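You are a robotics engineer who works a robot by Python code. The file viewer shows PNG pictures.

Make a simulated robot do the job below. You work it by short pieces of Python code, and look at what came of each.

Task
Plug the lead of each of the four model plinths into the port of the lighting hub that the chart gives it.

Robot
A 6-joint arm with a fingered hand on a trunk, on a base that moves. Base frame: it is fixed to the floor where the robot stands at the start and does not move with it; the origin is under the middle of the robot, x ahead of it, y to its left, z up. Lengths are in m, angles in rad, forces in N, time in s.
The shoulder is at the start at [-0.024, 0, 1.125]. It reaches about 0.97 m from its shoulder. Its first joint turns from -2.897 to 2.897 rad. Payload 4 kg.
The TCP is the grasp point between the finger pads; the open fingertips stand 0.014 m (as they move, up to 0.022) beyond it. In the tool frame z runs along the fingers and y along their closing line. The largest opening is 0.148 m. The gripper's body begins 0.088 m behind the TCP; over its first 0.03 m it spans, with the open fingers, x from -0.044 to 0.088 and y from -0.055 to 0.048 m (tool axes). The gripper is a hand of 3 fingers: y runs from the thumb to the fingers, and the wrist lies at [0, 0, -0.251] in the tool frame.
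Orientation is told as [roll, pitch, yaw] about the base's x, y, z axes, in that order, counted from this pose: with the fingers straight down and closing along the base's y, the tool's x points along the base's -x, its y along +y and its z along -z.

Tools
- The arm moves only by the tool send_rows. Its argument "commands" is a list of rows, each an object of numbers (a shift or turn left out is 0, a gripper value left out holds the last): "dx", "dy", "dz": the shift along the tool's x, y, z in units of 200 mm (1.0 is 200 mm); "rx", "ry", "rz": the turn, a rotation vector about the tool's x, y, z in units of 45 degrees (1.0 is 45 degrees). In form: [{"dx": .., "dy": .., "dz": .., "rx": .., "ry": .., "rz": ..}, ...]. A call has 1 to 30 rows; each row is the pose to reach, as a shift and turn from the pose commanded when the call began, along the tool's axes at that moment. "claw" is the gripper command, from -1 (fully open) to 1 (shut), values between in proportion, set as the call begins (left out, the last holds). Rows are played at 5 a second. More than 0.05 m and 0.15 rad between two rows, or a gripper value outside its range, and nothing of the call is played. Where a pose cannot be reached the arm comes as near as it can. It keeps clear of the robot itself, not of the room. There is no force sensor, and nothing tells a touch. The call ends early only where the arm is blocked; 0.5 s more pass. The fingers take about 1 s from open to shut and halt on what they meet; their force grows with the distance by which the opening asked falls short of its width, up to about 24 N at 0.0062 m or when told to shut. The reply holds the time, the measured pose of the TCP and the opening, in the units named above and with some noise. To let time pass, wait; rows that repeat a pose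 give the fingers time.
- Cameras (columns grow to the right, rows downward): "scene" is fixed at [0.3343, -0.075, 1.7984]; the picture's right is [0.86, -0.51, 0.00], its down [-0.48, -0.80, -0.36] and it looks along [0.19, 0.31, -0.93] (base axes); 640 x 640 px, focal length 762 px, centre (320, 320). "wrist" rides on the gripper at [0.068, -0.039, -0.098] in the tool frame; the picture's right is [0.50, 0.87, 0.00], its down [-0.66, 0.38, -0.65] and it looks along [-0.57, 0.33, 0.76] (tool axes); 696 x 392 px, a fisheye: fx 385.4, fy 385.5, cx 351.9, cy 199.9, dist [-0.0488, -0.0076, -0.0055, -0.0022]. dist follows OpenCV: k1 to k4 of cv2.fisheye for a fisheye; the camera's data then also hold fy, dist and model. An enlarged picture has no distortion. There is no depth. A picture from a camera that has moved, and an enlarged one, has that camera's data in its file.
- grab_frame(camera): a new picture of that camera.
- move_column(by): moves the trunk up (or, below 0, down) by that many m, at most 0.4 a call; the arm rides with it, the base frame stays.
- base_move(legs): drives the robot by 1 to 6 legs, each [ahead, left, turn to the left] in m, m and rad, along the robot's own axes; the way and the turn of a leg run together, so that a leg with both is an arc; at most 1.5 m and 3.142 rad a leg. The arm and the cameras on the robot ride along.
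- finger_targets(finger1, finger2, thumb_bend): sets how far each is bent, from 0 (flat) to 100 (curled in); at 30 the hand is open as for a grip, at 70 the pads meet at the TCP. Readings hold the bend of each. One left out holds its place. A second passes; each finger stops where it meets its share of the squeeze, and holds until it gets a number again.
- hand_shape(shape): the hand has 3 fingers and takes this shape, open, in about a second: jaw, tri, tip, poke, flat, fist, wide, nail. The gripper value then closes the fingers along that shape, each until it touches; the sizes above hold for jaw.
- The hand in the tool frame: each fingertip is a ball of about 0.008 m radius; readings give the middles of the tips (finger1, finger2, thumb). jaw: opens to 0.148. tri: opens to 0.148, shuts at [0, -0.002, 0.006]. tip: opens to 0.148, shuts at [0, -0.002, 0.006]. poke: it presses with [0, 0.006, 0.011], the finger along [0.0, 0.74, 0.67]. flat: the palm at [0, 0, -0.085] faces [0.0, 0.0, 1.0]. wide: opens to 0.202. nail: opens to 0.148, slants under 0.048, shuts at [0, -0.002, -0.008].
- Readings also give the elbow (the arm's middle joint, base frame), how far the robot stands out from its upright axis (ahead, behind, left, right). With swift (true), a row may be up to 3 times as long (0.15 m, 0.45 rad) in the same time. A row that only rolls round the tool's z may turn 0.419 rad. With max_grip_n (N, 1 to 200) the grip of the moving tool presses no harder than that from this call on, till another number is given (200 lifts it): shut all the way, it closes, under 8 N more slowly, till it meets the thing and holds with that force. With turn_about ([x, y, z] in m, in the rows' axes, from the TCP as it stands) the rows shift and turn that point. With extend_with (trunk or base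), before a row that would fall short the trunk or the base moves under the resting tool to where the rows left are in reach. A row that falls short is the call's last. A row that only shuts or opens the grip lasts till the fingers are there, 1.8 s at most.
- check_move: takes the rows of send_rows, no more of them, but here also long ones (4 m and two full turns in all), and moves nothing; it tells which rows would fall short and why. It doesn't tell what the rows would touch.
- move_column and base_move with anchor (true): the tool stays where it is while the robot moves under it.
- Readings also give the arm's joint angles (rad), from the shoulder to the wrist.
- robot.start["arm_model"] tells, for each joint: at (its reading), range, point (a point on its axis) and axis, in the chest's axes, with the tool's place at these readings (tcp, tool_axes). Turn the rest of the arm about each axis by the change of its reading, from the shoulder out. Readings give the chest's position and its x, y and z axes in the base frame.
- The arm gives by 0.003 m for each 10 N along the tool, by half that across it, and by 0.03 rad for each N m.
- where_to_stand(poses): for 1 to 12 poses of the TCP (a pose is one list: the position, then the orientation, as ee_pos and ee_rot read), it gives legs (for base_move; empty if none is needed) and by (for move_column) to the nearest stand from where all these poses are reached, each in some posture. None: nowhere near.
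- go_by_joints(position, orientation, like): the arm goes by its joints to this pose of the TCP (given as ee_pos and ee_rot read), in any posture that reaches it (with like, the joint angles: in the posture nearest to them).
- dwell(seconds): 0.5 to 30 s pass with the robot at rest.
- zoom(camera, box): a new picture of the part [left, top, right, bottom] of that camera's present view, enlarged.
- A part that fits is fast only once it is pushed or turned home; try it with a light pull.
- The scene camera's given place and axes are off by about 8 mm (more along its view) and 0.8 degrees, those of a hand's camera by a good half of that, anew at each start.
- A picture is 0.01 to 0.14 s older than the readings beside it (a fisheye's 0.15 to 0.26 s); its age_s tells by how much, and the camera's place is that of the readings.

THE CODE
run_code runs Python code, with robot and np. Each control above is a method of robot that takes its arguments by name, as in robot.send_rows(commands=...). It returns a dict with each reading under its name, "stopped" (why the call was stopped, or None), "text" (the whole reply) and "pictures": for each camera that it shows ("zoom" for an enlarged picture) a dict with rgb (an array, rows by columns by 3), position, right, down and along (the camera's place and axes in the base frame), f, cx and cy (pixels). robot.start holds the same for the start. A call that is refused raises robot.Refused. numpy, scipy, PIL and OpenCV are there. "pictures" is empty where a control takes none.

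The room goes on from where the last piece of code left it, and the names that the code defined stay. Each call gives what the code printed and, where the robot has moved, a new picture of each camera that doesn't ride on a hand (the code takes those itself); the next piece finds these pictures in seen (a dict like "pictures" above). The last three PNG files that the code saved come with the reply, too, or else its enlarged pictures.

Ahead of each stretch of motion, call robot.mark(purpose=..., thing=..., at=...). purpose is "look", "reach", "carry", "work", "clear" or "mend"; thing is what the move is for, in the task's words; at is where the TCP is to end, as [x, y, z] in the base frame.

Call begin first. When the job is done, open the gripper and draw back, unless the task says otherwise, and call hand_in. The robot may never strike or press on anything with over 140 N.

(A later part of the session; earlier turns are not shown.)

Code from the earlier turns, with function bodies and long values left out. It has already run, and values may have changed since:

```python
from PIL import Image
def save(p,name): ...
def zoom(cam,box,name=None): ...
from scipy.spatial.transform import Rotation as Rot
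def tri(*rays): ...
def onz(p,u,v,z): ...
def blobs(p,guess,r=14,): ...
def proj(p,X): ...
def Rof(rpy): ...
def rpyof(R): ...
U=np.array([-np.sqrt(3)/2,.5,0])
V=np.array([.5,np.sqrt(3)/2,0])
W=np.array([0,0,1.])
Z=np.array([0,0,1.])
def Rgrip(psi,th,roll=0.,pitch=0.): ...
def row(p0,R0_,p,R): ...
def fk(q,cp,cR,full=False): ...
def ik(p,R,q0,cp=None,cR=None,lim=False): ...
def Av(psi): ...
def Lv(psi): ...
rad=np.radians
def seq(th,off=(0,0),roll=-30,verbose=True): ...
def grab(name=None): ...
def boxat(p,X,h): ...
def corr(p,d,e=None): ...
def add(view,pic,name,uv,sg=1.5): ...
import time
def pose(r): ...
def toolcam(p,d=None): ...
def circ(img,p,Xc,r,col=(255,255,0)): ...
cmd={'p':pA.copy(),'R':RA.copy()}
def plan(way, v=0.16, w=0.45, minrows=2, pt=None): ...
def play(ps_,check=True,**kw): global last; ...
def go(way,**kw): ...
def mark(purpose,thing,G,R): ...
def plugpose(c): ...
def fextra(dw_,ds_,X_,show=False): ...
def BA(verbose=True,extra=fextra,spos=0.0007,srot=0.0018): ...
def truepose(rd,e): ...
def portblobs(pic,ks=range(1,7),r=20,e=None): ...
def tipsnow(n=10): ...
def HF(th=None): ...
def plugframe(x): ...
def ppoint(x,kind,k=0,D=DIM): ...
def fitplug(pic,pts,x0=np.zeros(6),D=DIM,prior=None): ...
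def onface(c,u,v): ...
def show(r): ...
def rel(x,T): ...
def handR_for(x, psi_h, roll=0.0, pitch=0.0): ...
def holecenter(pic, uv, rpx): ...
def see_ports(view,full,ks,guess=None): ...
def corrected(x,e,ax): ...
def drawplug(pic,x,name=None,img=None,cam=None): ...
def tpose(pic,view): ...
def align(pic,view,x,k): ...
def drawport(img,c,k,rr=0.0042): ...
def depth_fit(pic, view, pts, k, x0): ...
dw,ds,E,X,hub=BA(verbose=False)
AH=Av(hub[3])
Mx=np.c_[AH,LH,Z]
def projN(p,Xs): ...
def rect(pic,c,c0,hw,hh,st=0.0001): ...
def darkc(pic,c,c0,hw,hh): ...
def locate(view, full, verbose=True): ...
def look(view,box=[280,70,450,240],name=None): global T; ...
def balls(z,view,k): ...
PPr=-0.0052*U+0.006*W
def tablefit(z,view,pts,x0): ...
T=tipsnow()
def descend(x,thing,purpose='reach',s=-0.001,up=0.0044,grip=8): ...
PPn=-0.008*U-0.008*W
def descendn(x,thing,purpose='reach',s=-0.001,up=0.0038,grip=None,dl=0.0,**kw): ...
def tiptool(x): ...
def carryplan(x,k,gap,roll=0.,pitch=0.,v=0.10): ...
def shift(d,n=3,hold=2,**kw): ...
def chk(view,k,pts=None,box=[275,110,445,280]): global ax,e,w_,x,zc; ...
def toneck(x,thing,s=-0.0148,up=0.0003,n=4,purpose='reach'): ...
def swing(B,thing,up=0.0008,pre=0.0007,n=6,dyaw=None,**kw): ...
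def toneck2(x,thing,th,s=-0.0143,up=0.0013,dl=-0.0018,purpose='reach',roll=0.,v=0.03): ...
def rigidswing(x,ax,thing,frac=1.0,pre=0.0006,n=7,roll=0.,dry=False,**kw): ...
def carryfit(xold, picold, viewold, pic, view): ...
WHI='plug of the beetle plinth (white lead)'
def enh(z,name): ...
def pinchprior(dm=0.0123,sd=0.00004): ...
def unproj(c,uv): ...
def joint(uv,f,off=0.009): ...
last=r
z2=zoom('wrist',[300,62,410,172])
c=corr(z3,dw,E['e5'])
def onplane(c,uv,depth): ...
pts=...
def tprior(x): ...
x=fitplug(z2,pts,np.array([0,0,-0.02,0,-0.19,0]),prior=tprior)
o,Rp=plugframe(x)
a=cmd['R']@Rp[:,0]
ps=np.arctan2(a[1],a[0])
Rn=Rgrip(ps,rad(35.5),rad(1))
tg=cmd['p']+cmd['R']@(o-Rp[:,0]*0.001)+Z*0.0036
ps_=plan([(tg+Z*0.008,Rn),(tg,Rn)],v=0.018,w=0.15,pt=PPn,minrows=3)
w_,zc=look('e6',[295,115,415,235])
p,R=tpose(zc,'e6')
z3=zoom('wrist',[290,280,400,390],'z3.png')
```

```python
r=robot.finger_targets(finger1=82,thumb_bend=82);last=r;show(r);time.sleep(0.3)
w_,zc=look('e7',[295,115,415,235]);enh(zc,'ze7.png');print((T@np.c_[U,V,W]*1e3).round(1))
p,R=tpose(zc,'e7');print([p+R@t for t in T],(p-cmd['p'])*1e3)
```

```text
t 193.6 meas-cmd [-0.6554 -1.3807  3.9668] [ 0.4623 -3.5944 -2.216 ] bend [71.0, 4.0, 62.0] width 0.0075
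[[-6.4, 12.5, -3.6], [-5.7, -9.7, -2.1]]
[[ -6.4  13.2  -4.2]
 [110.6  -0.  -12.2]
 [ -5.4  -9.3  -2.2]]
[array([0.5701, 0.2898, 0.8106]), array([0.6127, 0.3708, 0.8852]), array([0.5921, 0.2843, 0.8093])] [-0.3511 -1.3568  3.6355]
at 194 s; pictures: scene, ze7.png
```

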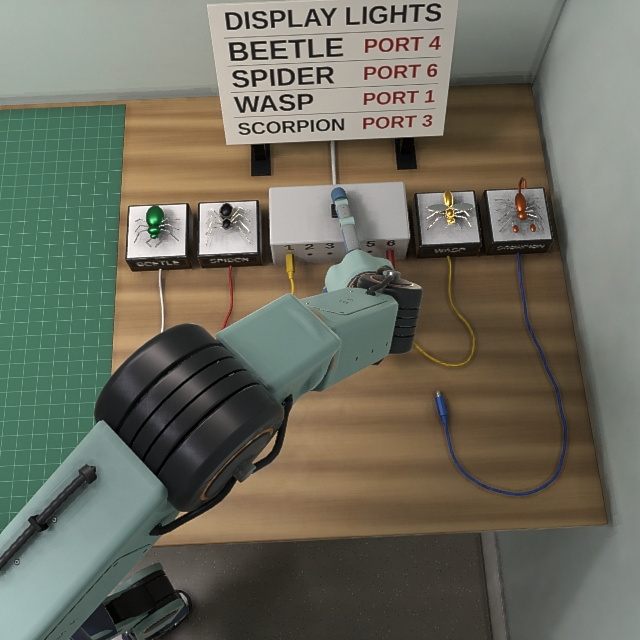

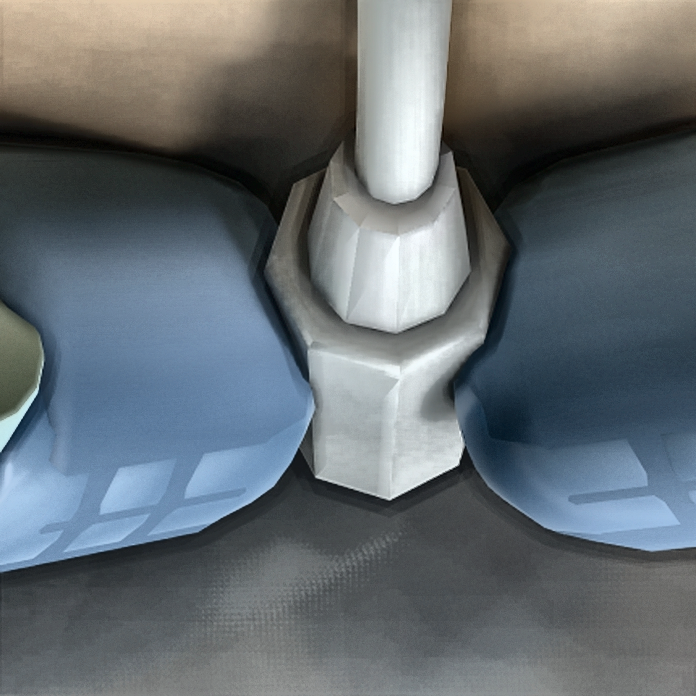

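```python
robot.mark(purpose='mend',thing=WHI,at=[float(v) for v in cmd['p']+Z*0.006])
play([(cmd['p']+Z*0.0006*(i+1),cmd['R']) for i in range(10)]+[(cmd['p']+Z*0.006,cmd['R'])]);show(last);time.sleep(0.3)
w_,zc=look('e8',[295,115,415,235]);enh(zc,'ze8.png');print((T@np.c_[U,V,W]*1e3).round(1))
p,R=tpose(zc,'e8');print([p+R@t for t in T],(p-cmd['p'])*1e3)
```

```text
rows 11 stopped None t 196.1 | meas-cmd mm [ 1.2446 -1.8807  0.1668] mrad [-1.272  -1.1497  0.7865]
  pinch [0.5831 0.2816 0.8152] q [-0.262, 0.949, 0.0, 1.417, -2.072, -0.557, 0.201] tips [[0.0126, 0.0071, -0.0026], [-0.0955, 0.0548, -0.0131], [-0.0009, -0.0109, -0.0003]] [70.0, 4.0, 64.0] chest [-0.0545, 0.0001, 1.1289]
t 196.1 meas-cmd [ 1.2446 -1.8807  0.1668] [-1.272  -1.1497  0.7865] bend [70.0, 4.0, 64.0] width 0.0078
[[-7.4, 12.4, -2.6], [-4.7, -9.9, -0.3]]
[[ -7.7  12.9  -3.2]
 [110.7  -0.1 -12.3]
 [ -5.5  -9.2  -0.3]]
[array([0.57  , 0.2897, 0.8112]), array([0.6127, 0.3714, 0.8873]), array([0.592 , 0.2859, 0.8097])] [-0.5808 -0.7601 -0.2808]
at 196 s; pictures: scene, ze8.png
```

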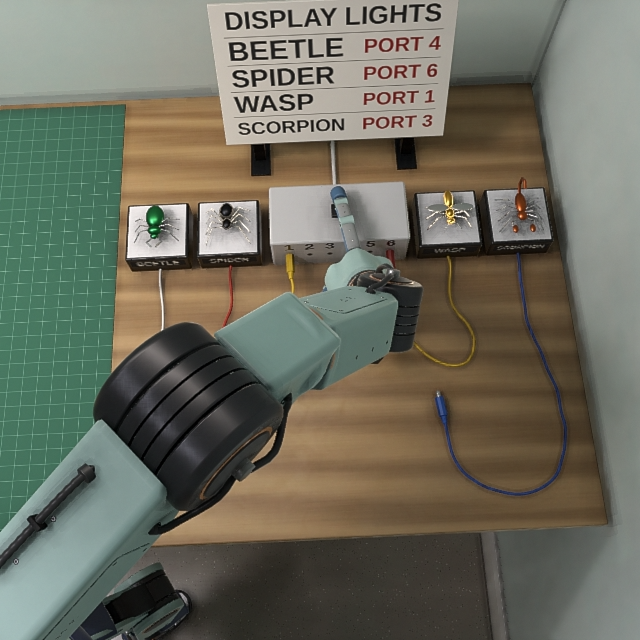

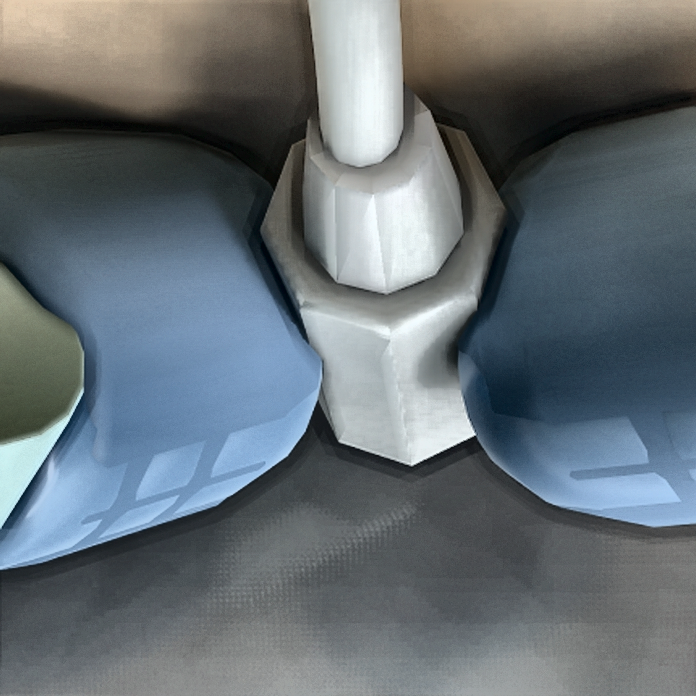

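```python
p0=cmd['p'].copy();R0=cmd['R']
robot.mark(purpose='carry',thing=WHI,at=[float(v) for v in p0+Z*0.028-AH*0.005])
play([(p0+Z*d-AH*0.005*(d/0.028),R0) for d in (0.0008,0.002,0.004,0.007,0.011,0.016,0.021,0.025,0.027,0.028,0.028,0.028)]);show(last);time.sleep(0.3)
w_,zc=look('e9',[300,112,415,227]);enh(zc,'ze9.png');print((T@np.c_[U,V,W]*1e3).round(1));balls(zc,'e9',4)
```

```text
rows 12 stopped None t 198.6 | meas-cmd mm [-1.1143  0.6374 -0.5332] mrad [ 499.8138 -391.5341  690.6363]
  pinch [0.5864 0.2805 0.8371] q [-0.258, 0.887, 0.0, 1.456, -2.101, -0.569, 0.236] tips [[0.0126, 0.0071, -0.0026], [-0.0955, 0.0548, -0.0131], [0.0001, -0.0117, 0.0005]] [70.0, 4.0, 64.0] chest [-0.0543, 0.0003, 1.1289]
t 198.6 meas-cmd [-1.1143  0.6374 -0.5332] [ 499.8138 -391.5341  690.6363] bend [70.0, 4.0, 64.0] width 0.0084
[[-7.4, 12.4, -2.6], [-5.9, -10.1, 0.5]]
[[ -7.7  12.7  -3.2]
 [110.7  -0.3 -12.1]
 [ -5.9 -10.1   0.8]]
true-cmd [-0.03  1.36 -0.79] balls rel port [[-32.6, 14.7, 3.9], [-25.2, -7.3, 1.4]] mid [-28.91   3.71   2.67]
at 199 s; pictures: scene, ze9.png
```

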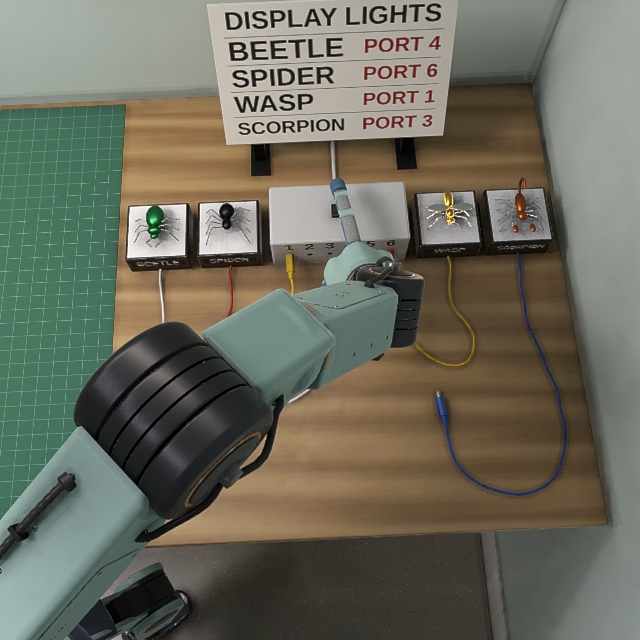

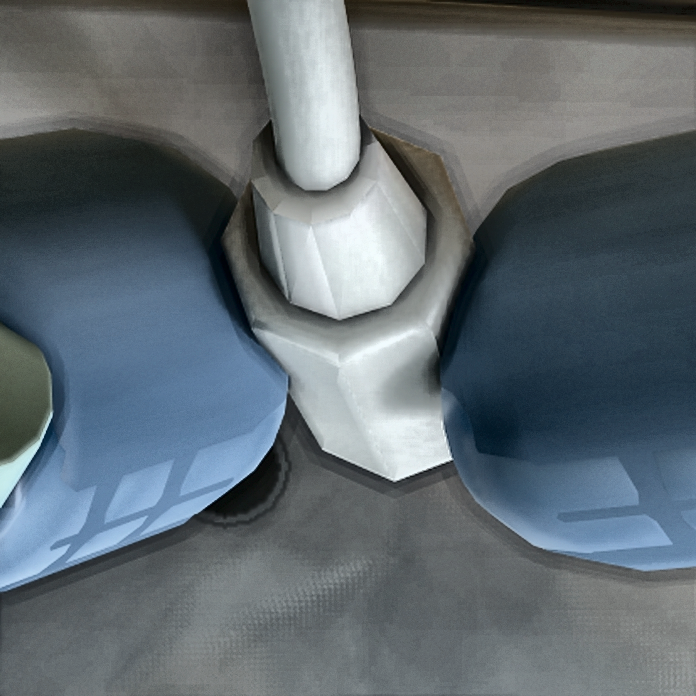

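```python
print(last['ee_rot'],last['ee_pos']);p,R=tpose(zc,'e9');print(Rot.from_matrix(R@cmd['R'].T).as_rotvec()*1e3)
pts=[('b',0,(338,367)),('b',-1,(252,329)),('b',1,(432,328)),('b',-2,(221,240)),('b',2,(474,241)),('f',0,(395,481)),('f',-1,(324,451))]
x=fitplug(zc,pts,np.array([0.003,0.002,-0.009,0.15,-0.25,0]));rel(x,T);align(zc,'e9',x,4)
x2=fitplug(zc,pts,x,prior=pinchprior(0.0123,0.00001));rel(x2,T);align(zc,'e9',x2,4)
img=drawplug(zc,x);drawport(img,corr(zc,dw,E['e9']),4);Image.fromarray(img).save('o.png');save(w_,'w.png')
```

```text
[0.358, -0.52, 0.618] [0.582, 0.2903, 0.8406]
[ 1.6518 -3.1644  2.6072]
pos mm [ 2.6005  1.3555 -9.5292] ypr deg [  7.8653 -15.6528  -4.9287] rms 1.0 sd [0.5231 0.0371 0.3187] [0.1667 0.1925 0.3667]
tip in plug frame [-0.4 11.4  5.3] 12.5
tip in plug frame [  0.4 -11.7   2.4] 11.9
axis below pinch line mm 3.83
e9 pin tip rel port (in,left,up) mm [-4.5  11.22 -2.07] axis yaw,pitch deg [16.9 -2. ] axis at face [ 0.   12.58 -2.23]
pos mm [ 3.1787  1.3617 -9.8873] ypr deg [  7.8658 -15.5529  -4.9081] rms 1.07 sd [0.1763 0.037  0.0922] [0.1675 0.1738 0.3687]
tip in plug frame [-1.  11.4  5.5] 12.7
tip in plug frame [ -0.2 -11.6   2.6] 11.9
axis below pinch line mm 4.01
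e9 pin tip rel port (in,left,up) mm [-3.86 11.33 -2.23] axis yaw,pitch deg [16.9 -1.9] axis at face [ 0.   12.5  -2.37]
at 199 s; pictures: o.png, w.png
```

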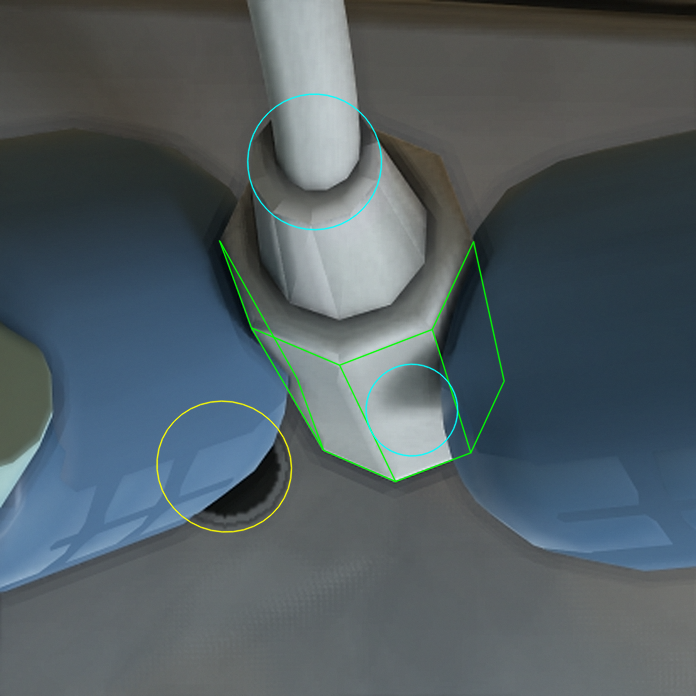

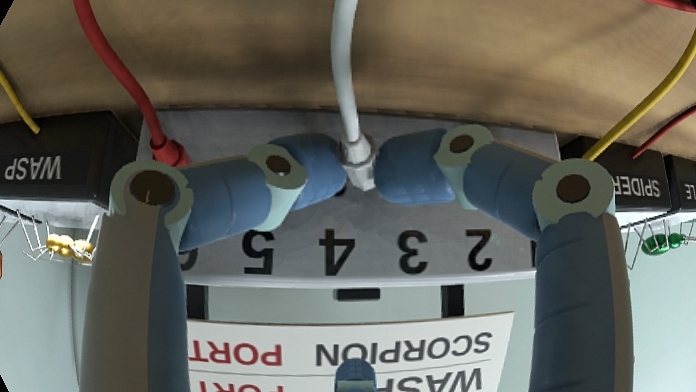

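```python
R0=np.diag([-1.,1,-1]);show(last)
x=(x+x2)/2;e,ax=align(zc,'e9',x,4)
tipT,tip0,Rn=corrected(x,e,ax)
tg=tip0+AH*(-0.0028-e[0])+Z*0.0008
ps_=plan([(tg-AH*0.0018,Rn),(tg,Rn)],v=0.02,w=0.22,pt=tipT)
robot.mark(purpose='carry',thing=WHI,at=[float(v) for v in ps_[-1][0]])
play(ps_+[ps_[-1]]*2);show(last);time.sleep(0.3)
chk('f1x',4,box=[300,112,415,227]);enh(zc,'zf1x.png');print((T@np.c_[U,V,W]*1e3).round(1))
```

```text
t 198.6 meas-cmd [-1.1143  0.6374 -0.5332] [ 1.1741 -3.091   0.2795] bend [70.0, 4.0, 64.0] width 0.0084
[[-7.4, 12.4, -2.6], [-5.9, -10.1, 0.5]]
e9 pin tip rel port (in,left,up) mm [-4.18 11.27 -2.15] axis yaw,pitch deg [16.9 -2. ] axis at face [ 0.   12.54 -2.3 ]
rows 12 stopped None t 201.1 | meas-cmd mm [ 0.3525 -0.2922 -0.0189] mrad [-1.8427  3.246  -1.256 ]
  pinch [0.5818 0.2773 0.8449] q [-0.293, 0.831, 0.0, 1.599, -1.728, -0.365, 0.124] tips [[0.0126, 0.0071, -0.0026], [-0.0955, 0.0548, -0.0131], [0.0001, -0.0117, 0.0005]] [70.0, 4.0, 64.0] chest [-0.0543, 0.0003, 1.1289]
t 201.1 meas-cmd [ 0.3525 -0.2922 -0.0189] [-1.8427  3.246  -1.256 ] bend [70.0, 4.0, 64.0] width 0.0084
[[-7.4, 12.4, -2.6], [-5.9, -10.1, 0.5]]
f1x pin tip rel port (in,left,up) mm [-2.75 -0.19  1.4 ] axis yaw,pitch deg [ 0.2 -0.3] axis at face [ 0.   -0.18  1.38]
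true-cmd [ 0.04  1.18 -0.11] balls rel port [[-29.2, 11.3, 6.7], [-28.4, -12.1, 4.2]] mid [-28.81  -0.39   5.43]
[[ -7.7  12.8  -3.2]
 [110.7  -0.3 -12.3]
 [ -6.  -10.3   0.8]]
at 201 s; pictures: scene, o.png, zf1x.png
```

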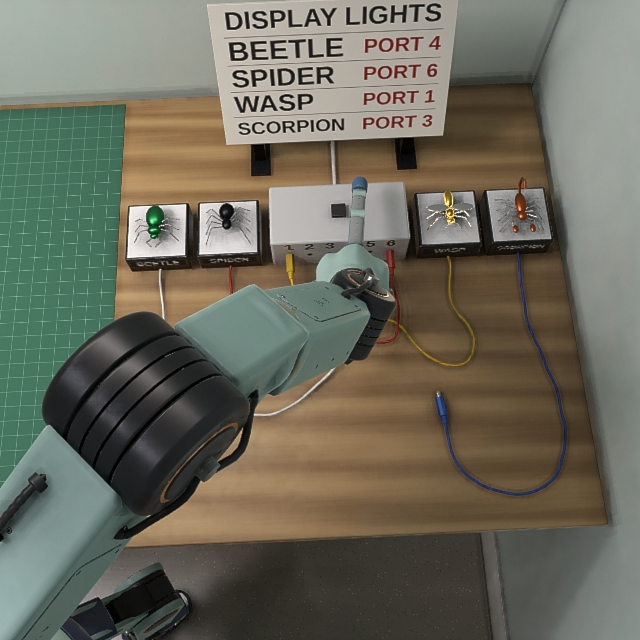

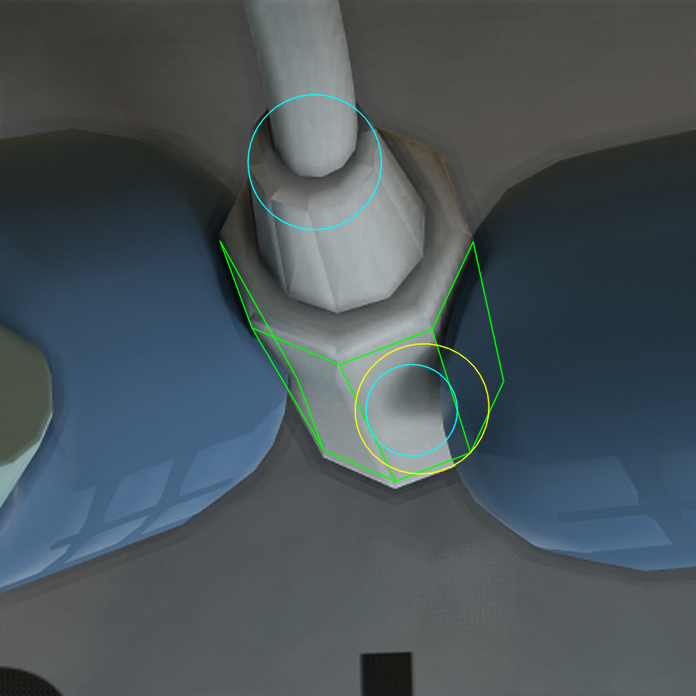

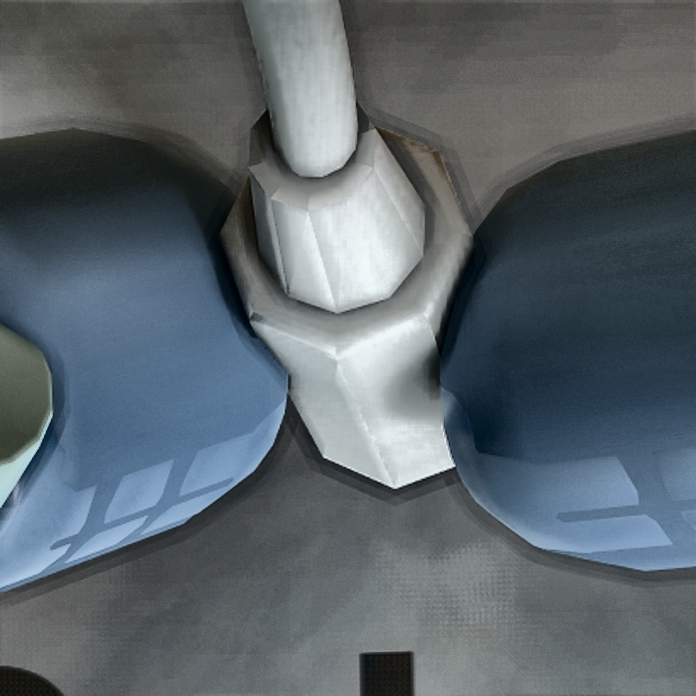

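```python
locate('f1x',w_)
pts=[('b',0,(336,360)),('b',-1,(251,322)),('b',1,(430,321)),('b',-2,(220,235)),('b',2,(473,237)),('f',0,(395,488)),('f',-1,(324,457))]
x1=fitplug(zc,pts,x);rel(x1,T);align(zc,'f1x',x1,4)
x2=fitplug(zc,pts,x,prior=pinchprior(0.0123,0.00001));rel(x2,T);align(zc,'f1x',x2,4)
x=(x1+x2)/2;e,ax=align(zc,'f1x',x,4)
```

```text
locate f1x [-1.23 -1.69 -0.97 -0.27  0.43 -0.  ] [('d3', np.float64(1.01)), ('d4', np.float64(1.01)), ('d5', np.float64(0.99))] res [ 0.2  0.1  0.2 -0.1 -0.3 -0.1]
pos mm [ 2.886   1.3447 -9.7341] ypr deg [  7.9941 -13.9958  -5.2365] rms 0.98 sd [0.5251 0.0373 0.3202] [0.1658 0.1985 0.3699]
tip in plug frame [-0.6 11.4  5.4] 12.7
tip in plug frame [  0.1 -11.8   2.4] 12.1
axis below pinch line mm 3.93
f1x pin tip rel port (in,left,up) mm [-2.76 -0.13  2.09] axis yaw,pitch deg [0.3 1.3] axis at face [ 0.   -0.12  2.15]
pos mm [ 2.2124  1.338  -9.3166] ypr deg [  7.9933 -14.1191  -5.2638] rms 1.09 sd [0.1747 0.0367 0.092 ] [0.1648 0.1753 0.3665]
tip in plug frame [ 0.1 11.4  5.2] 12.5
tip in plug frame [  0.8 -11.9   2.2] 12.1
axis below pinch line mm 3.7
f1x pin tip rel port (in,left,up) mm [-3.51 -0.05  2.26] axis yaw,pitch deg [0.3 1.2] axis at face [ 0.   -0.03  2.33]
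f1x pin tip rel port (in,left,up) mm [-3.14 -0.09  2.17] axis yaw,pitch deg [0.3 1.3] axis at face [ 0.   -0.07  2.24]
at 201 s; pictures: 2455_zoom.png, 2456_zoom.png, 2457_zoom.png
```

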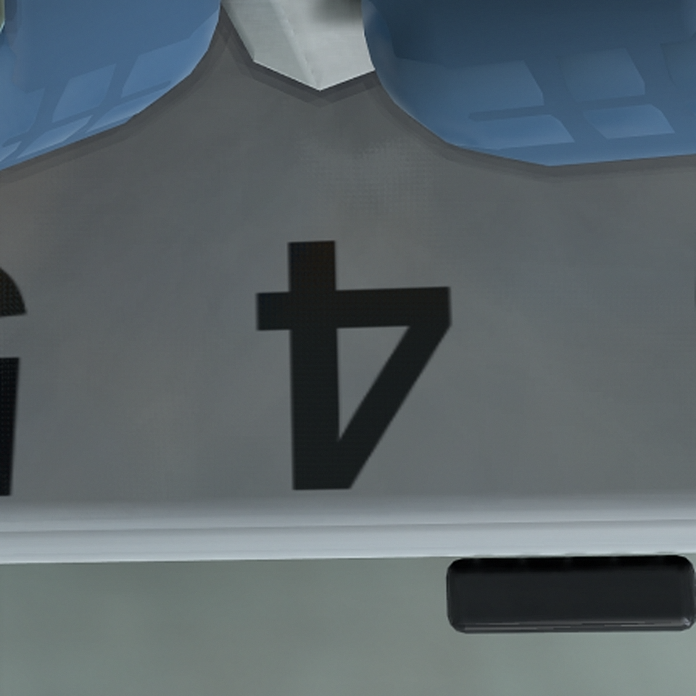

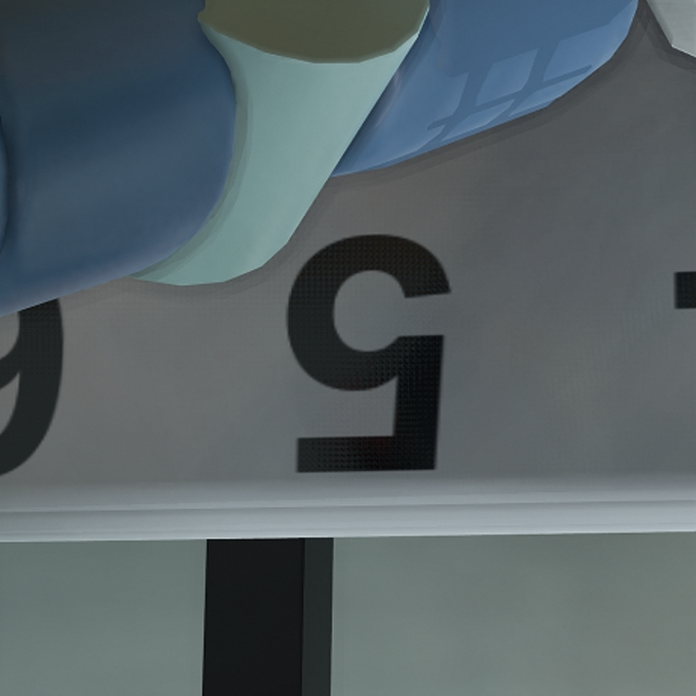

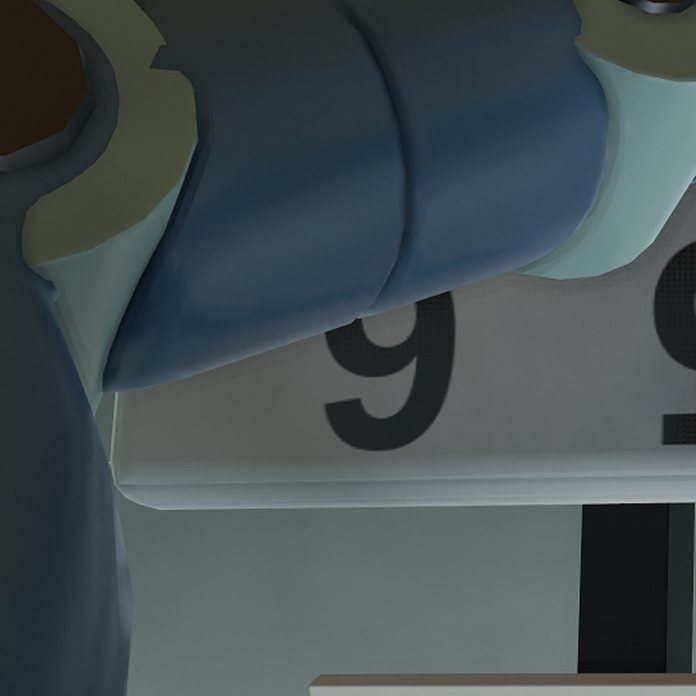

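```python
robot.mark(purpose='work',thing=WHI,at=[float(v) for v in cmd['p']+Mx@np.array([4.2,0,-2])*1e-3])
shift([2.2,0.1,-1.7],n=3)
chk('f2x',4,box=[300,112,415,227]);print((T@np.c_[U,V,W]*1e3).round(1))
```

```text
rows 5 stopped None t 202.2 | meas-cmd mm [-1.4892  0.417   1.4811] mrad [-1.8427  3.246  -1.256 ]
  pinch [0.5809 0.28   0.8447] q [-0.295, 0.834, 0.0, 1.593, -1.73, -0.363, 0.129] tips [[0.0126, 0.0071, -0.0026], [-0.0955, 0.0548, -0.0131], [0.0001, -0.0117, 0.0005]] [70.0, 4.0, 64.0] chest [-0.0543, 0.0003, 1.1289]
t 202.2 meas-cmd [-1.4892  0.417   1.4811] [-1.8427  3.246  -1.256 ] bend [70.0, 4.0, 64.0] width 0.0084
[[-7.4, 12.4, -2.6], [-5.9, -10.1, 0.5]]
f2x pin tip rel port (in,left,up) mm [-1.55 -0.28  1.22] axis yaw,pitch deg [0.3 1.2] axis at face [ 0.   -0.27  1.25]
true-cmd [-0.58  0.91  0.64] balls rel port [[-27.6, 11.1, 5.7], [-26.8, -12.2, 3.3]] mid [-27.21  -0.57   4.48]
[[ -7.7  12.7  -3.2]
 [110.7  -0.2 -12.2]
 [ -6.  -10.2   0.8]]
at 202 s; pictures: scene, zf2x.png, o.png
```

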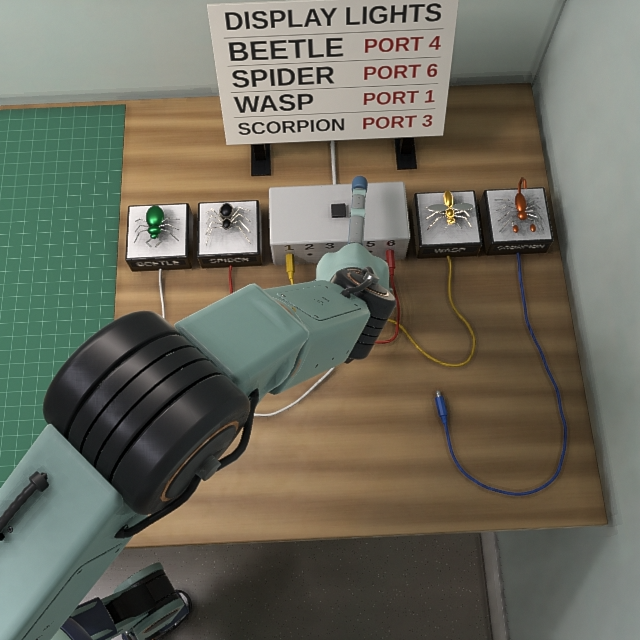

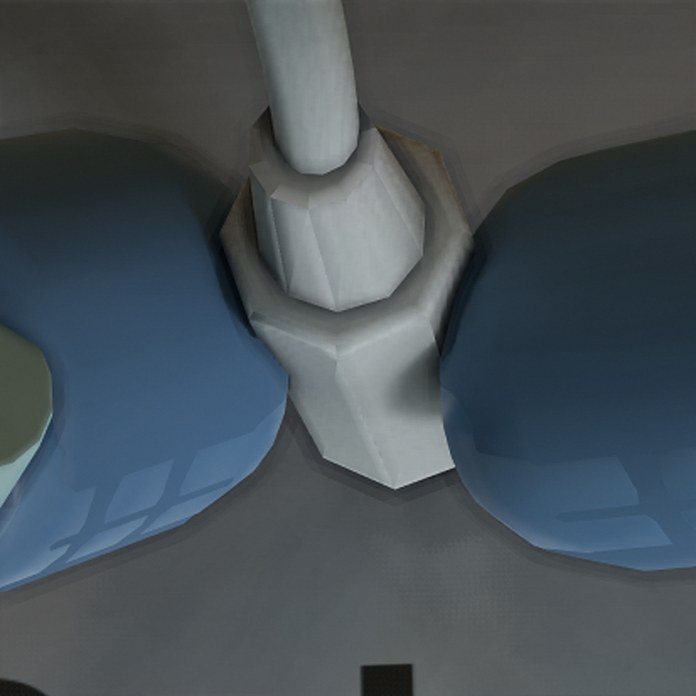

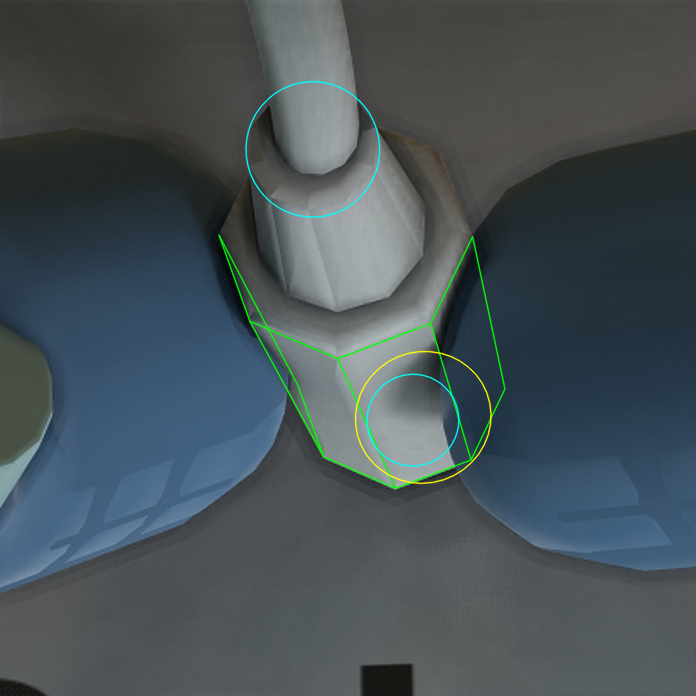

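```python
shift([2.4,0.35,-1.2],n=4)
chk('f3x',4,box=[300,112,415,227]);print((T@np.c_[U,V,W]*1e3).round(1))
```

```text
rows 6 stopped None t 203.5 | meas-cmd mm [-1.1037 -0.4675 -0.4189] mrad [-1.8427  3.246  -1.256 ]
  pinch [0.5821 0.2814 0.8416] q [-0.298, 0.841, 0.0, 1.585, -1.738, -0.361, 0.14] tips [[0.0126, 0.0071, -0.0026], [-0.0955, 0.0548, -0.0131], [0.0001, -0.0117, 0.0005]] [70.0, 4.0, 64.0] chest [-0.0544, 0.0002, 1.1289]
t 203.5 meas-cmd [-1.1037 -0.4675 -0.4189] [-1.8427  3.246  -1.256 ] bend [70.0, 4.0, 64.0] width 0.0083
[[-7.4, 12.4, -2.6], [-5.9, -10.1, 0.5]]
f3x pin tip rel port (in,left,up) mm [ 0.87 -0.33  0.01] axis yaw,pitch deg [0.2 1.1] axis at face [ 0.   -0.33 -0.01]
true-cmd [-0.55  0.53  0.67] balls rel port [[-25.2, 11.0, 4.6], [-24.3, -12.2, 2.1]] mid [-24.74  -0.55   3.32]
[[ -7.7  12.8  -3.2]
 [110.7  -0.2 -12.2]
 [ -5.9 -10.2   0.8]]
at 204 s; pictures: scene, zf3x.png, o.png
```

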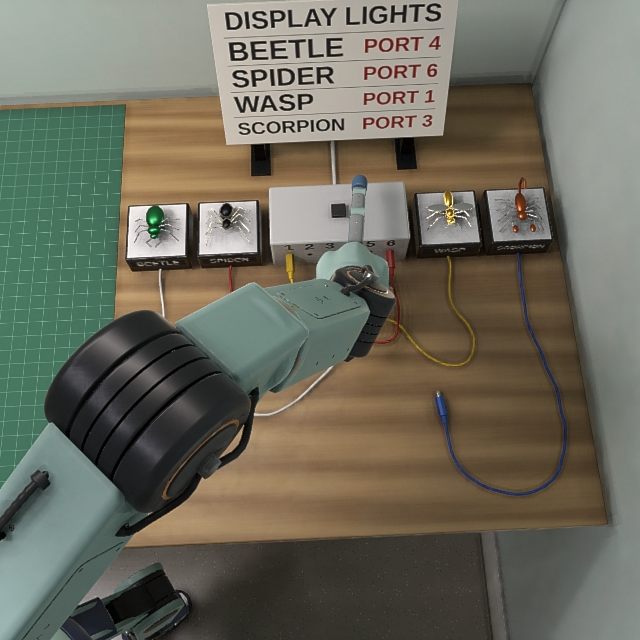

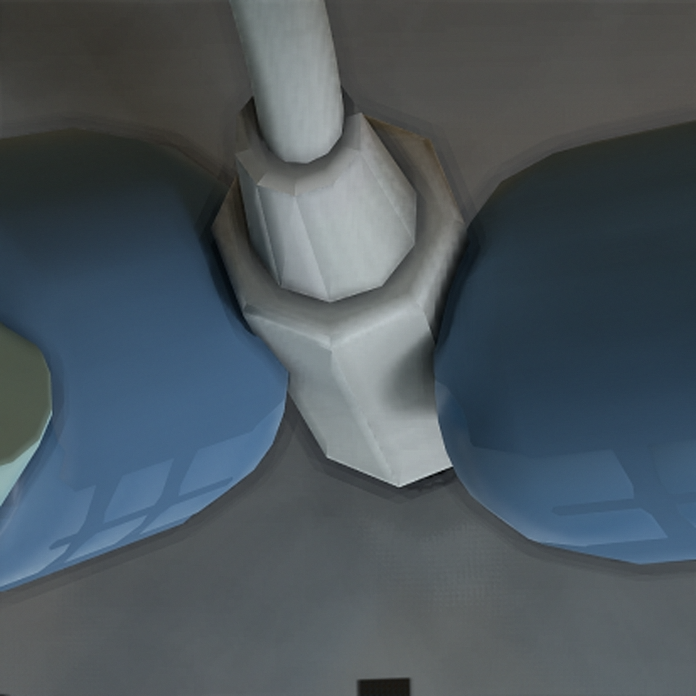

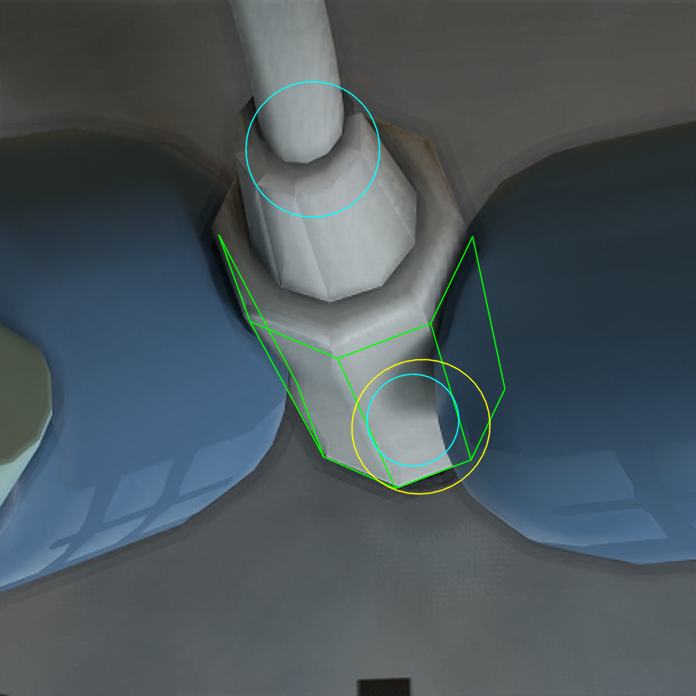

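```python
pts=[('b',0,(330,350)),('b',-1,(244,311)),('b',1,(422,308)),('b',-2,(213,227)),('b',2,(465,225)),('f',0,(400,486)),('f',-1,(328,457))]
x1=fitplug(zc,pts,x);rel(x1,T);align(zc,'f3x',x1,4)
x2=fitplug(zc,pts,x,prior=pinchprior(0.0123,0.00001));rel(x2,T);align(zc,'f3x',x2,4)
x=(x1+x2)/2;drawplug(zc,x,'o.png');
```

```text
pos mm [  2.7777   1.1911 -10.0678] ypr deg [  9.3126 -12.877   -5.1031] rms 1.21 sd [0.5238 0.0373 0.3216] [0.1652 0.2031 0.3722]
tip in plug frame [-0.1 11.5  5.9] 12.9
tip in plug frame [ -0.  -11.6   2.7] 11.9
axis below pinch line mm 4.26
f3x pin tip rel port (in,left,up) mm [1.18 0.07 0.06] axis yaw,pitch deg [1.6 2.3] axis at face [0.   0.04 0.01]
pos mm [ 1.7699  1.1831 -9.4394] ypr deg [  9.3059 -13.0719  -5.1503] rms 1.41 sd [0.1619 0.0367 0.084 ] [0.1637 0.1768 0.3671]
tip in plug frame [ 1.  11.4  5.5] 12.6
tip in plug frame [  1.1 -11.8   2.3] 12.0
axis below pinch line mm 3.9
f3x pin tip rel port (in,left,up) mm [0.06 0.2  0.31] axis yaw,pitch deg [1.5 2.1] axis at face [0.   0.2  0.31]
at 204 s; pictures: o.png
```

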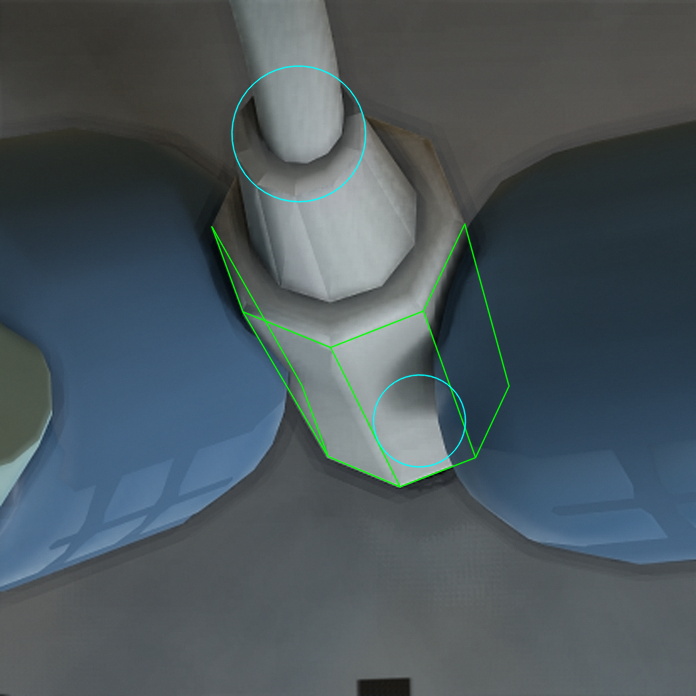

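```python
x=x1
robot.mark(purpose='work',thing=WHI,at=[float(v) for v in cmd['p']+Mx@np.array([0.3,0.3,-6.8])*1e-3])
shift([0.3,0.3,-6.8],n=6)
w_,zc=look('f4x',[285,95,435,245]);enh(zc,'zf4x.png');print((T@np.c_[U,V,W]*1e3).round(1));balls(zc,'f4x',4)
```

```text
rows 8 stopped None t 205.3 | meas-cmd mm [-0.7791 -0.073  -0.3189] mrad [-1.8427  3.246  -1.256 ]
  pinch [0.5823 0.2822 0.8349] q [-0.298, 0.855, 0.0, 1.58, -1.71, -0.36, 0.11] tips [[0.0122, 0.0074, -0.0025], [-0.0955, 0.0548, -0.0131], [0.0001, -0.0117, 0.0005]] [70.0, 4.0, 64.0] chest [-0.0544, 0.0003, 1.1289]
t 205.3 meas-cmd [-0.7791 -0.073  -0.3189] [-1.8427  3.246  -1.256 ] bend [70.0, 4.0, 64.0] width 0.0083
[[-6.9, 12.5, -2.5], [-5.9, -10.1, 0.5]]
[[ -6.9  12.2  -3.2]
 [110.6  -0.2 -12.2]
 [ -6.  -10.2   0.8]]
true-cmd [-0.45  0.47  0.45] balls rel port [[-24.2, 10.7, -2.0], [-24.0, -12.0, -4.9]] mid [-24.09  -0.66  -3.45]
at 205 s; pictures: scene, zf4x.png
```

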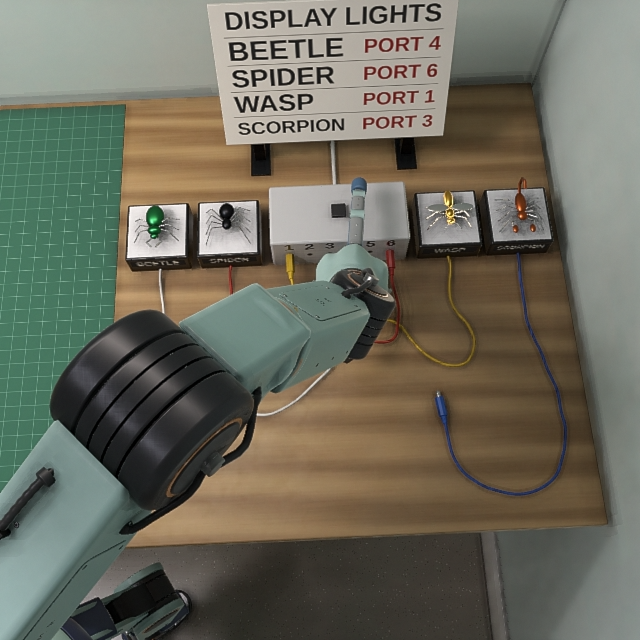

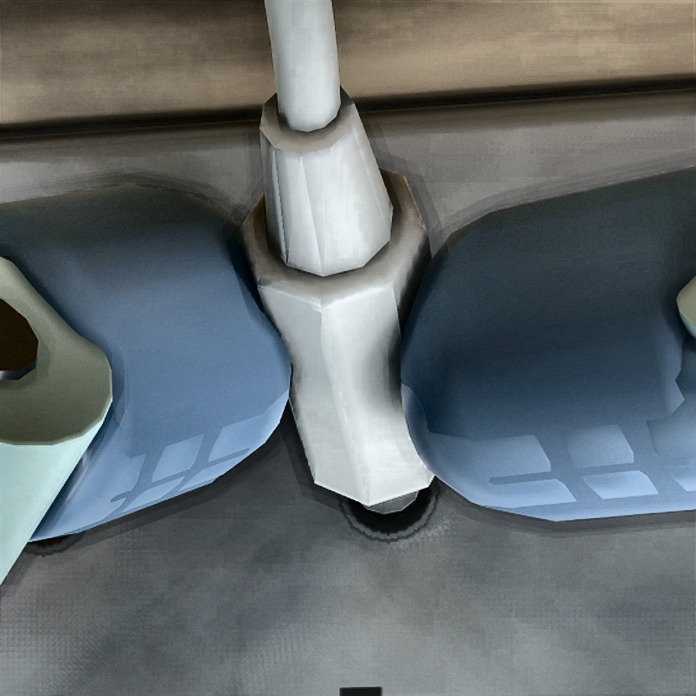

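```python
pts=[('b',0,(322,310)),('b',-1,(259,286)),('b',1,(394,284)),('b',-2,(241,227)),('b',2,(428,228)),('f',0,(367,505)),('f',-1,(314,483)),('f',1,(429,485))]
x1=fitplug(zc,pts,np.r_[x[:4],0.05,x[5]]);rel(x1,T);align(zc,'f4x',x1,4)
xd=depth_fit(zc,'f4x',pts,4,x1);rel(xd,T);x=xd
img=drawplug(zc,x);drawport(img,corr(zc,dw,E['f4x']),4);Image.fromarray(img).save('o.png')
```

```text
pos mm [ 2.4225  1.3458 -9.514 ] ypr deg [ 7.7018  2.111  -5.8439] rms 1.19 sd [0.6331 0.0475 0.3858] [0.1857 0.3267 0.5034]
tip in plug frame [ 2.  10.7  5.4] 12.0
tip in plug frame [  1.2 -11.9   2.1] 12.0
axis below pinch line mm 3.81
f4x pin tip rel port (in,left,up) mm [-0.02 -0.03  0.15] axis yaw,pitch deg [ 0.3 17.4] axis at face [ 0.   -0.03  0.15]
pos mm [ 2.6323  1.3546 -9.645 ] ypr deg [ 7.7399  2.1671 -5.8865] rms 1.13 sd [0.3266 0.0438 0.1897] [0.1604 0.2862 0.4771]
  constrained depth mm 0.21 yaw,pitch [ 0.4 17.5]
tip in plug frame [ 1.9 10.7  5.6] 12.1
tip in plug frame [  1.  -11.8   2.2] 12.0
axis below pinch line mm 3.94
at 205 s; pictures: o.png
```

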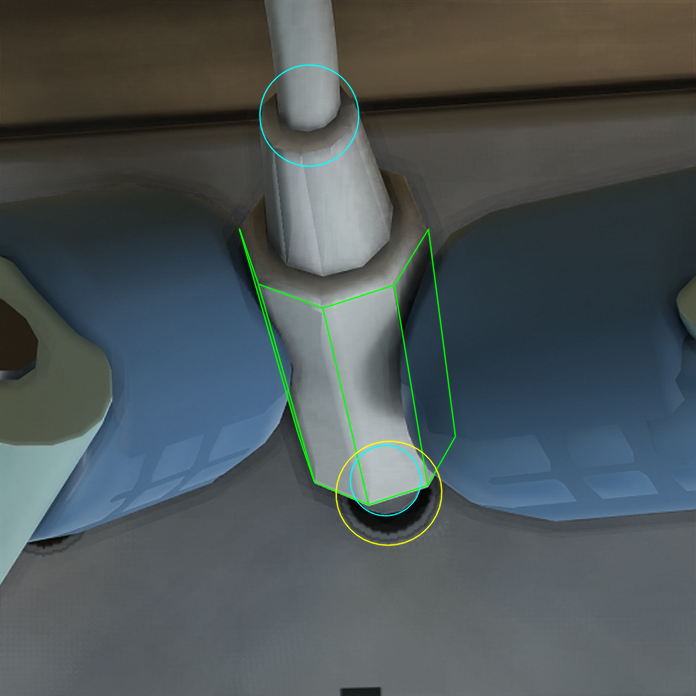

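```python
r=robot.finger_targets(finger1=62,thumb_bend=62);last=r;show(r);time.sleep(0.4)
w_,zc=look('f5x',[285,95,435,245]);enh(zc,'zf5x.png');print((T@np.c_[U,V,W]*1e3).round(1));balls(zc,'f5x',4)
```

```text
t 206.6 meas-cmd [-0.8791 -0.073  -0.5189] [-1.8427  3.246  -1.256 ] bend [67.0, 4.0, 62.0] width 0.0197
[[-9.7, 14.2, 0.8], [-11.3, -20.2, 6.0]]
[[ -9.   14.6   0.9]
 [110.6  -0.2 -12.2]
 [-11.5 -19.8   5.9]]
true-cmd [-0.52  0.48  0.29] balls rel port [[-23.1, 13.0, -6.6], [-26.6, -21.1, -12.7]] mid [-24.86  -4.07  -9.66]
at 207 s; pictures: scene, zf5x.png
```

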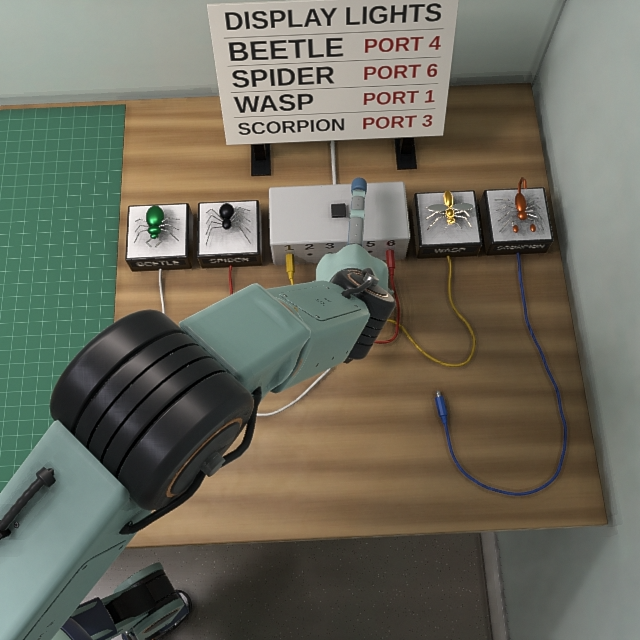

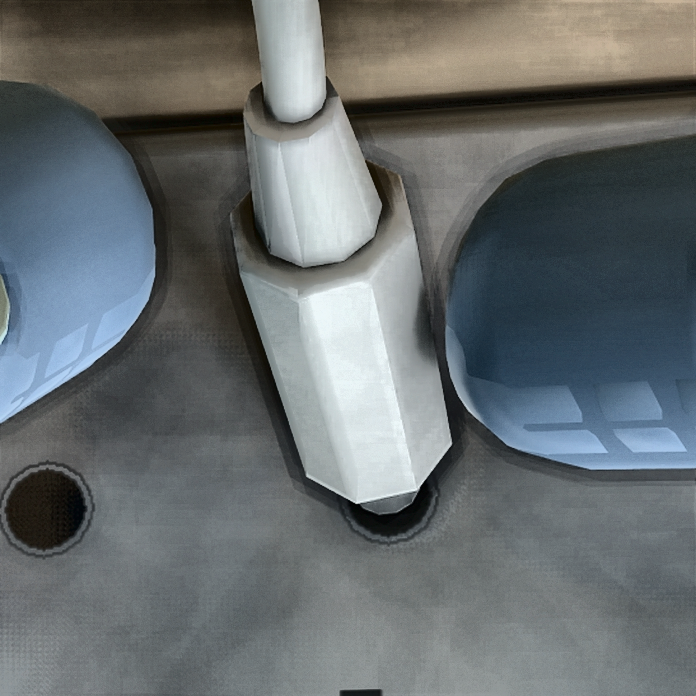

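```python
pts=[('b',0,(300,299)),('b',-1,(241,270)),('b',1,(371,280)),('b',-2,(230,213)),('b',2,(414,228)),('f',0,(356,502)),('f',-1,(307,477)),('f',1,(416,488)),('f',2,(452,443))]
x1=fitplug(zc,pts,x);align(zc,'f5x',x1,4)
xd=depth_fit(zc,'f5x',pts,4,x1);rel(xd,T);x=xd;drawplug(zc,x,'o.png');
```

```text
pos mm [  2.8098   0.7833 -10.1726] ypr deg [  9.0229   3.7012 -12.2873] rms 0.78 sd [0.5947 0.0418 0.3674] [0.1724 0.306  0.4578]
f5x pin tip rel port (in,left,up) mm [ 0.16 -0.03  0.09] axis yaw,pitch deg [ 1.8 19. ] axis at face [ 0.   -0.04  0.04]
pos mm [  2.8547   0.787  -10.2014] ypr deg [  9.0453   3.7111 -12.318 ] rms 0.75 sd [0.2935 0.0396 0.1755] [0.1525 0.2599 0.443 ]
  constrained depth mm 0.2 yaw,pitch [ 1.8 19. ]
tip in plug frame [ 1.8 13.7  1.5] 13.8
tip in plug frame [ -4.4 -20.2  -3.7] 20.5
axis below pinch line mm -0.62
at 207 s; pictures: o.png
```

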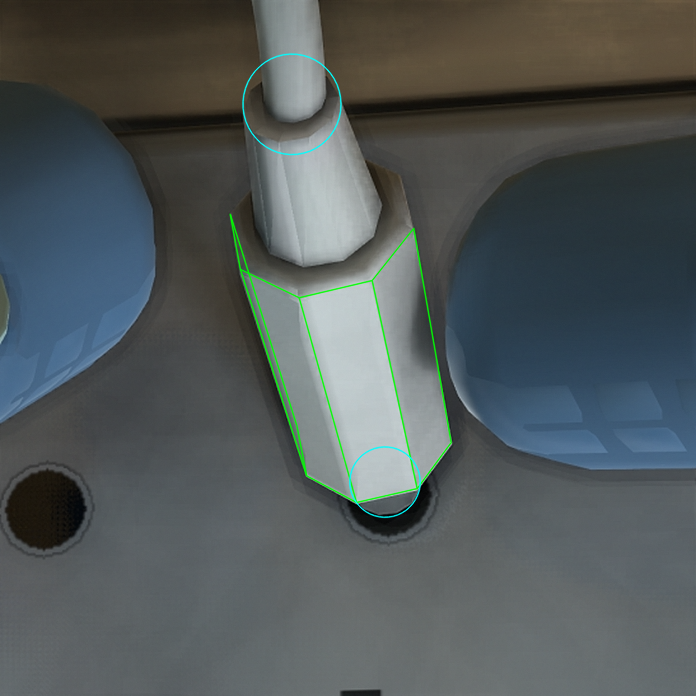

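```python
for th,ro in [(21,0),(21,3),(21,6),(23,3),(24,3),(24,6),(26,3)]:
    Rn=Rgrip(hub[3],rad(th),rad(ro));out=[]
    Rm=Rgrip(hub[3],rad(th+19),rad(ro))
    out=[(X['p4']-AH*0.038-Z*0.013-Rm@PPr,Rm),(X['p4']-AH*0.038-Rn@PPr,Rn),(X['p4']-AH*0.022-Rn@PPr,Rn),(X['p4']-AH*0.04+Z*0.02-Rn@PPr,Rn)]
    print(th,ro,robot.check_move(commands=[row(cmd['p'],cmd['R'],p,R) for p,R in out])['text'][:160].replace('\n',' '))
```

```text
21 0 every row is in reach fingertips at the last pose, as now bent (base frame): [[0.561, 0.275, 0.858], [0.624, 0.363, 0.913], [0.591, 0.259, 0.853]]
21 3 every row is in reach fingertips at the last pose, as now bent (base frame): [[0.561, 0.275, 0.859], [0.627, 0.362, 0.913], [0.591, 0.259, 0.852]]
21 6 every row is in reach fingertips at the last pose, as now bent (base frame): [[0.562, 0.275, 0.86], [0.63, 0.36, 0.913], [0.591, 0.259, 0.851]]
23 3 every row is in reach fingertips at the last pose, as now bent (base frame): [[0.561, 0.275, 0.859], [0.626, 0.36, 0.917], [0.591, 0.259, 0.851]]
24 3 every row is in reach fingertips at the last pose, as now bent (base frame): [[0.561, 0.275, 0.859], [0.626, 0.359, 0.918], [0.591, 0.259, 0.851]]
24 6 every row is in reach fingertips at the last pose, as now bent (base frame): [[0.562, 0.275, 0.859], [0.629, 0.357, 0.918], [0.591, 0.259, 0.85]]
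26 3 every row is in reach fingertips at the last pose, as now bent (base frame): [[0.561, 0.275, 0.858], [0.625, 0.356, 0.922], [0.591, 0.259, 0.851]]
at 207 s; pictures: scene
```

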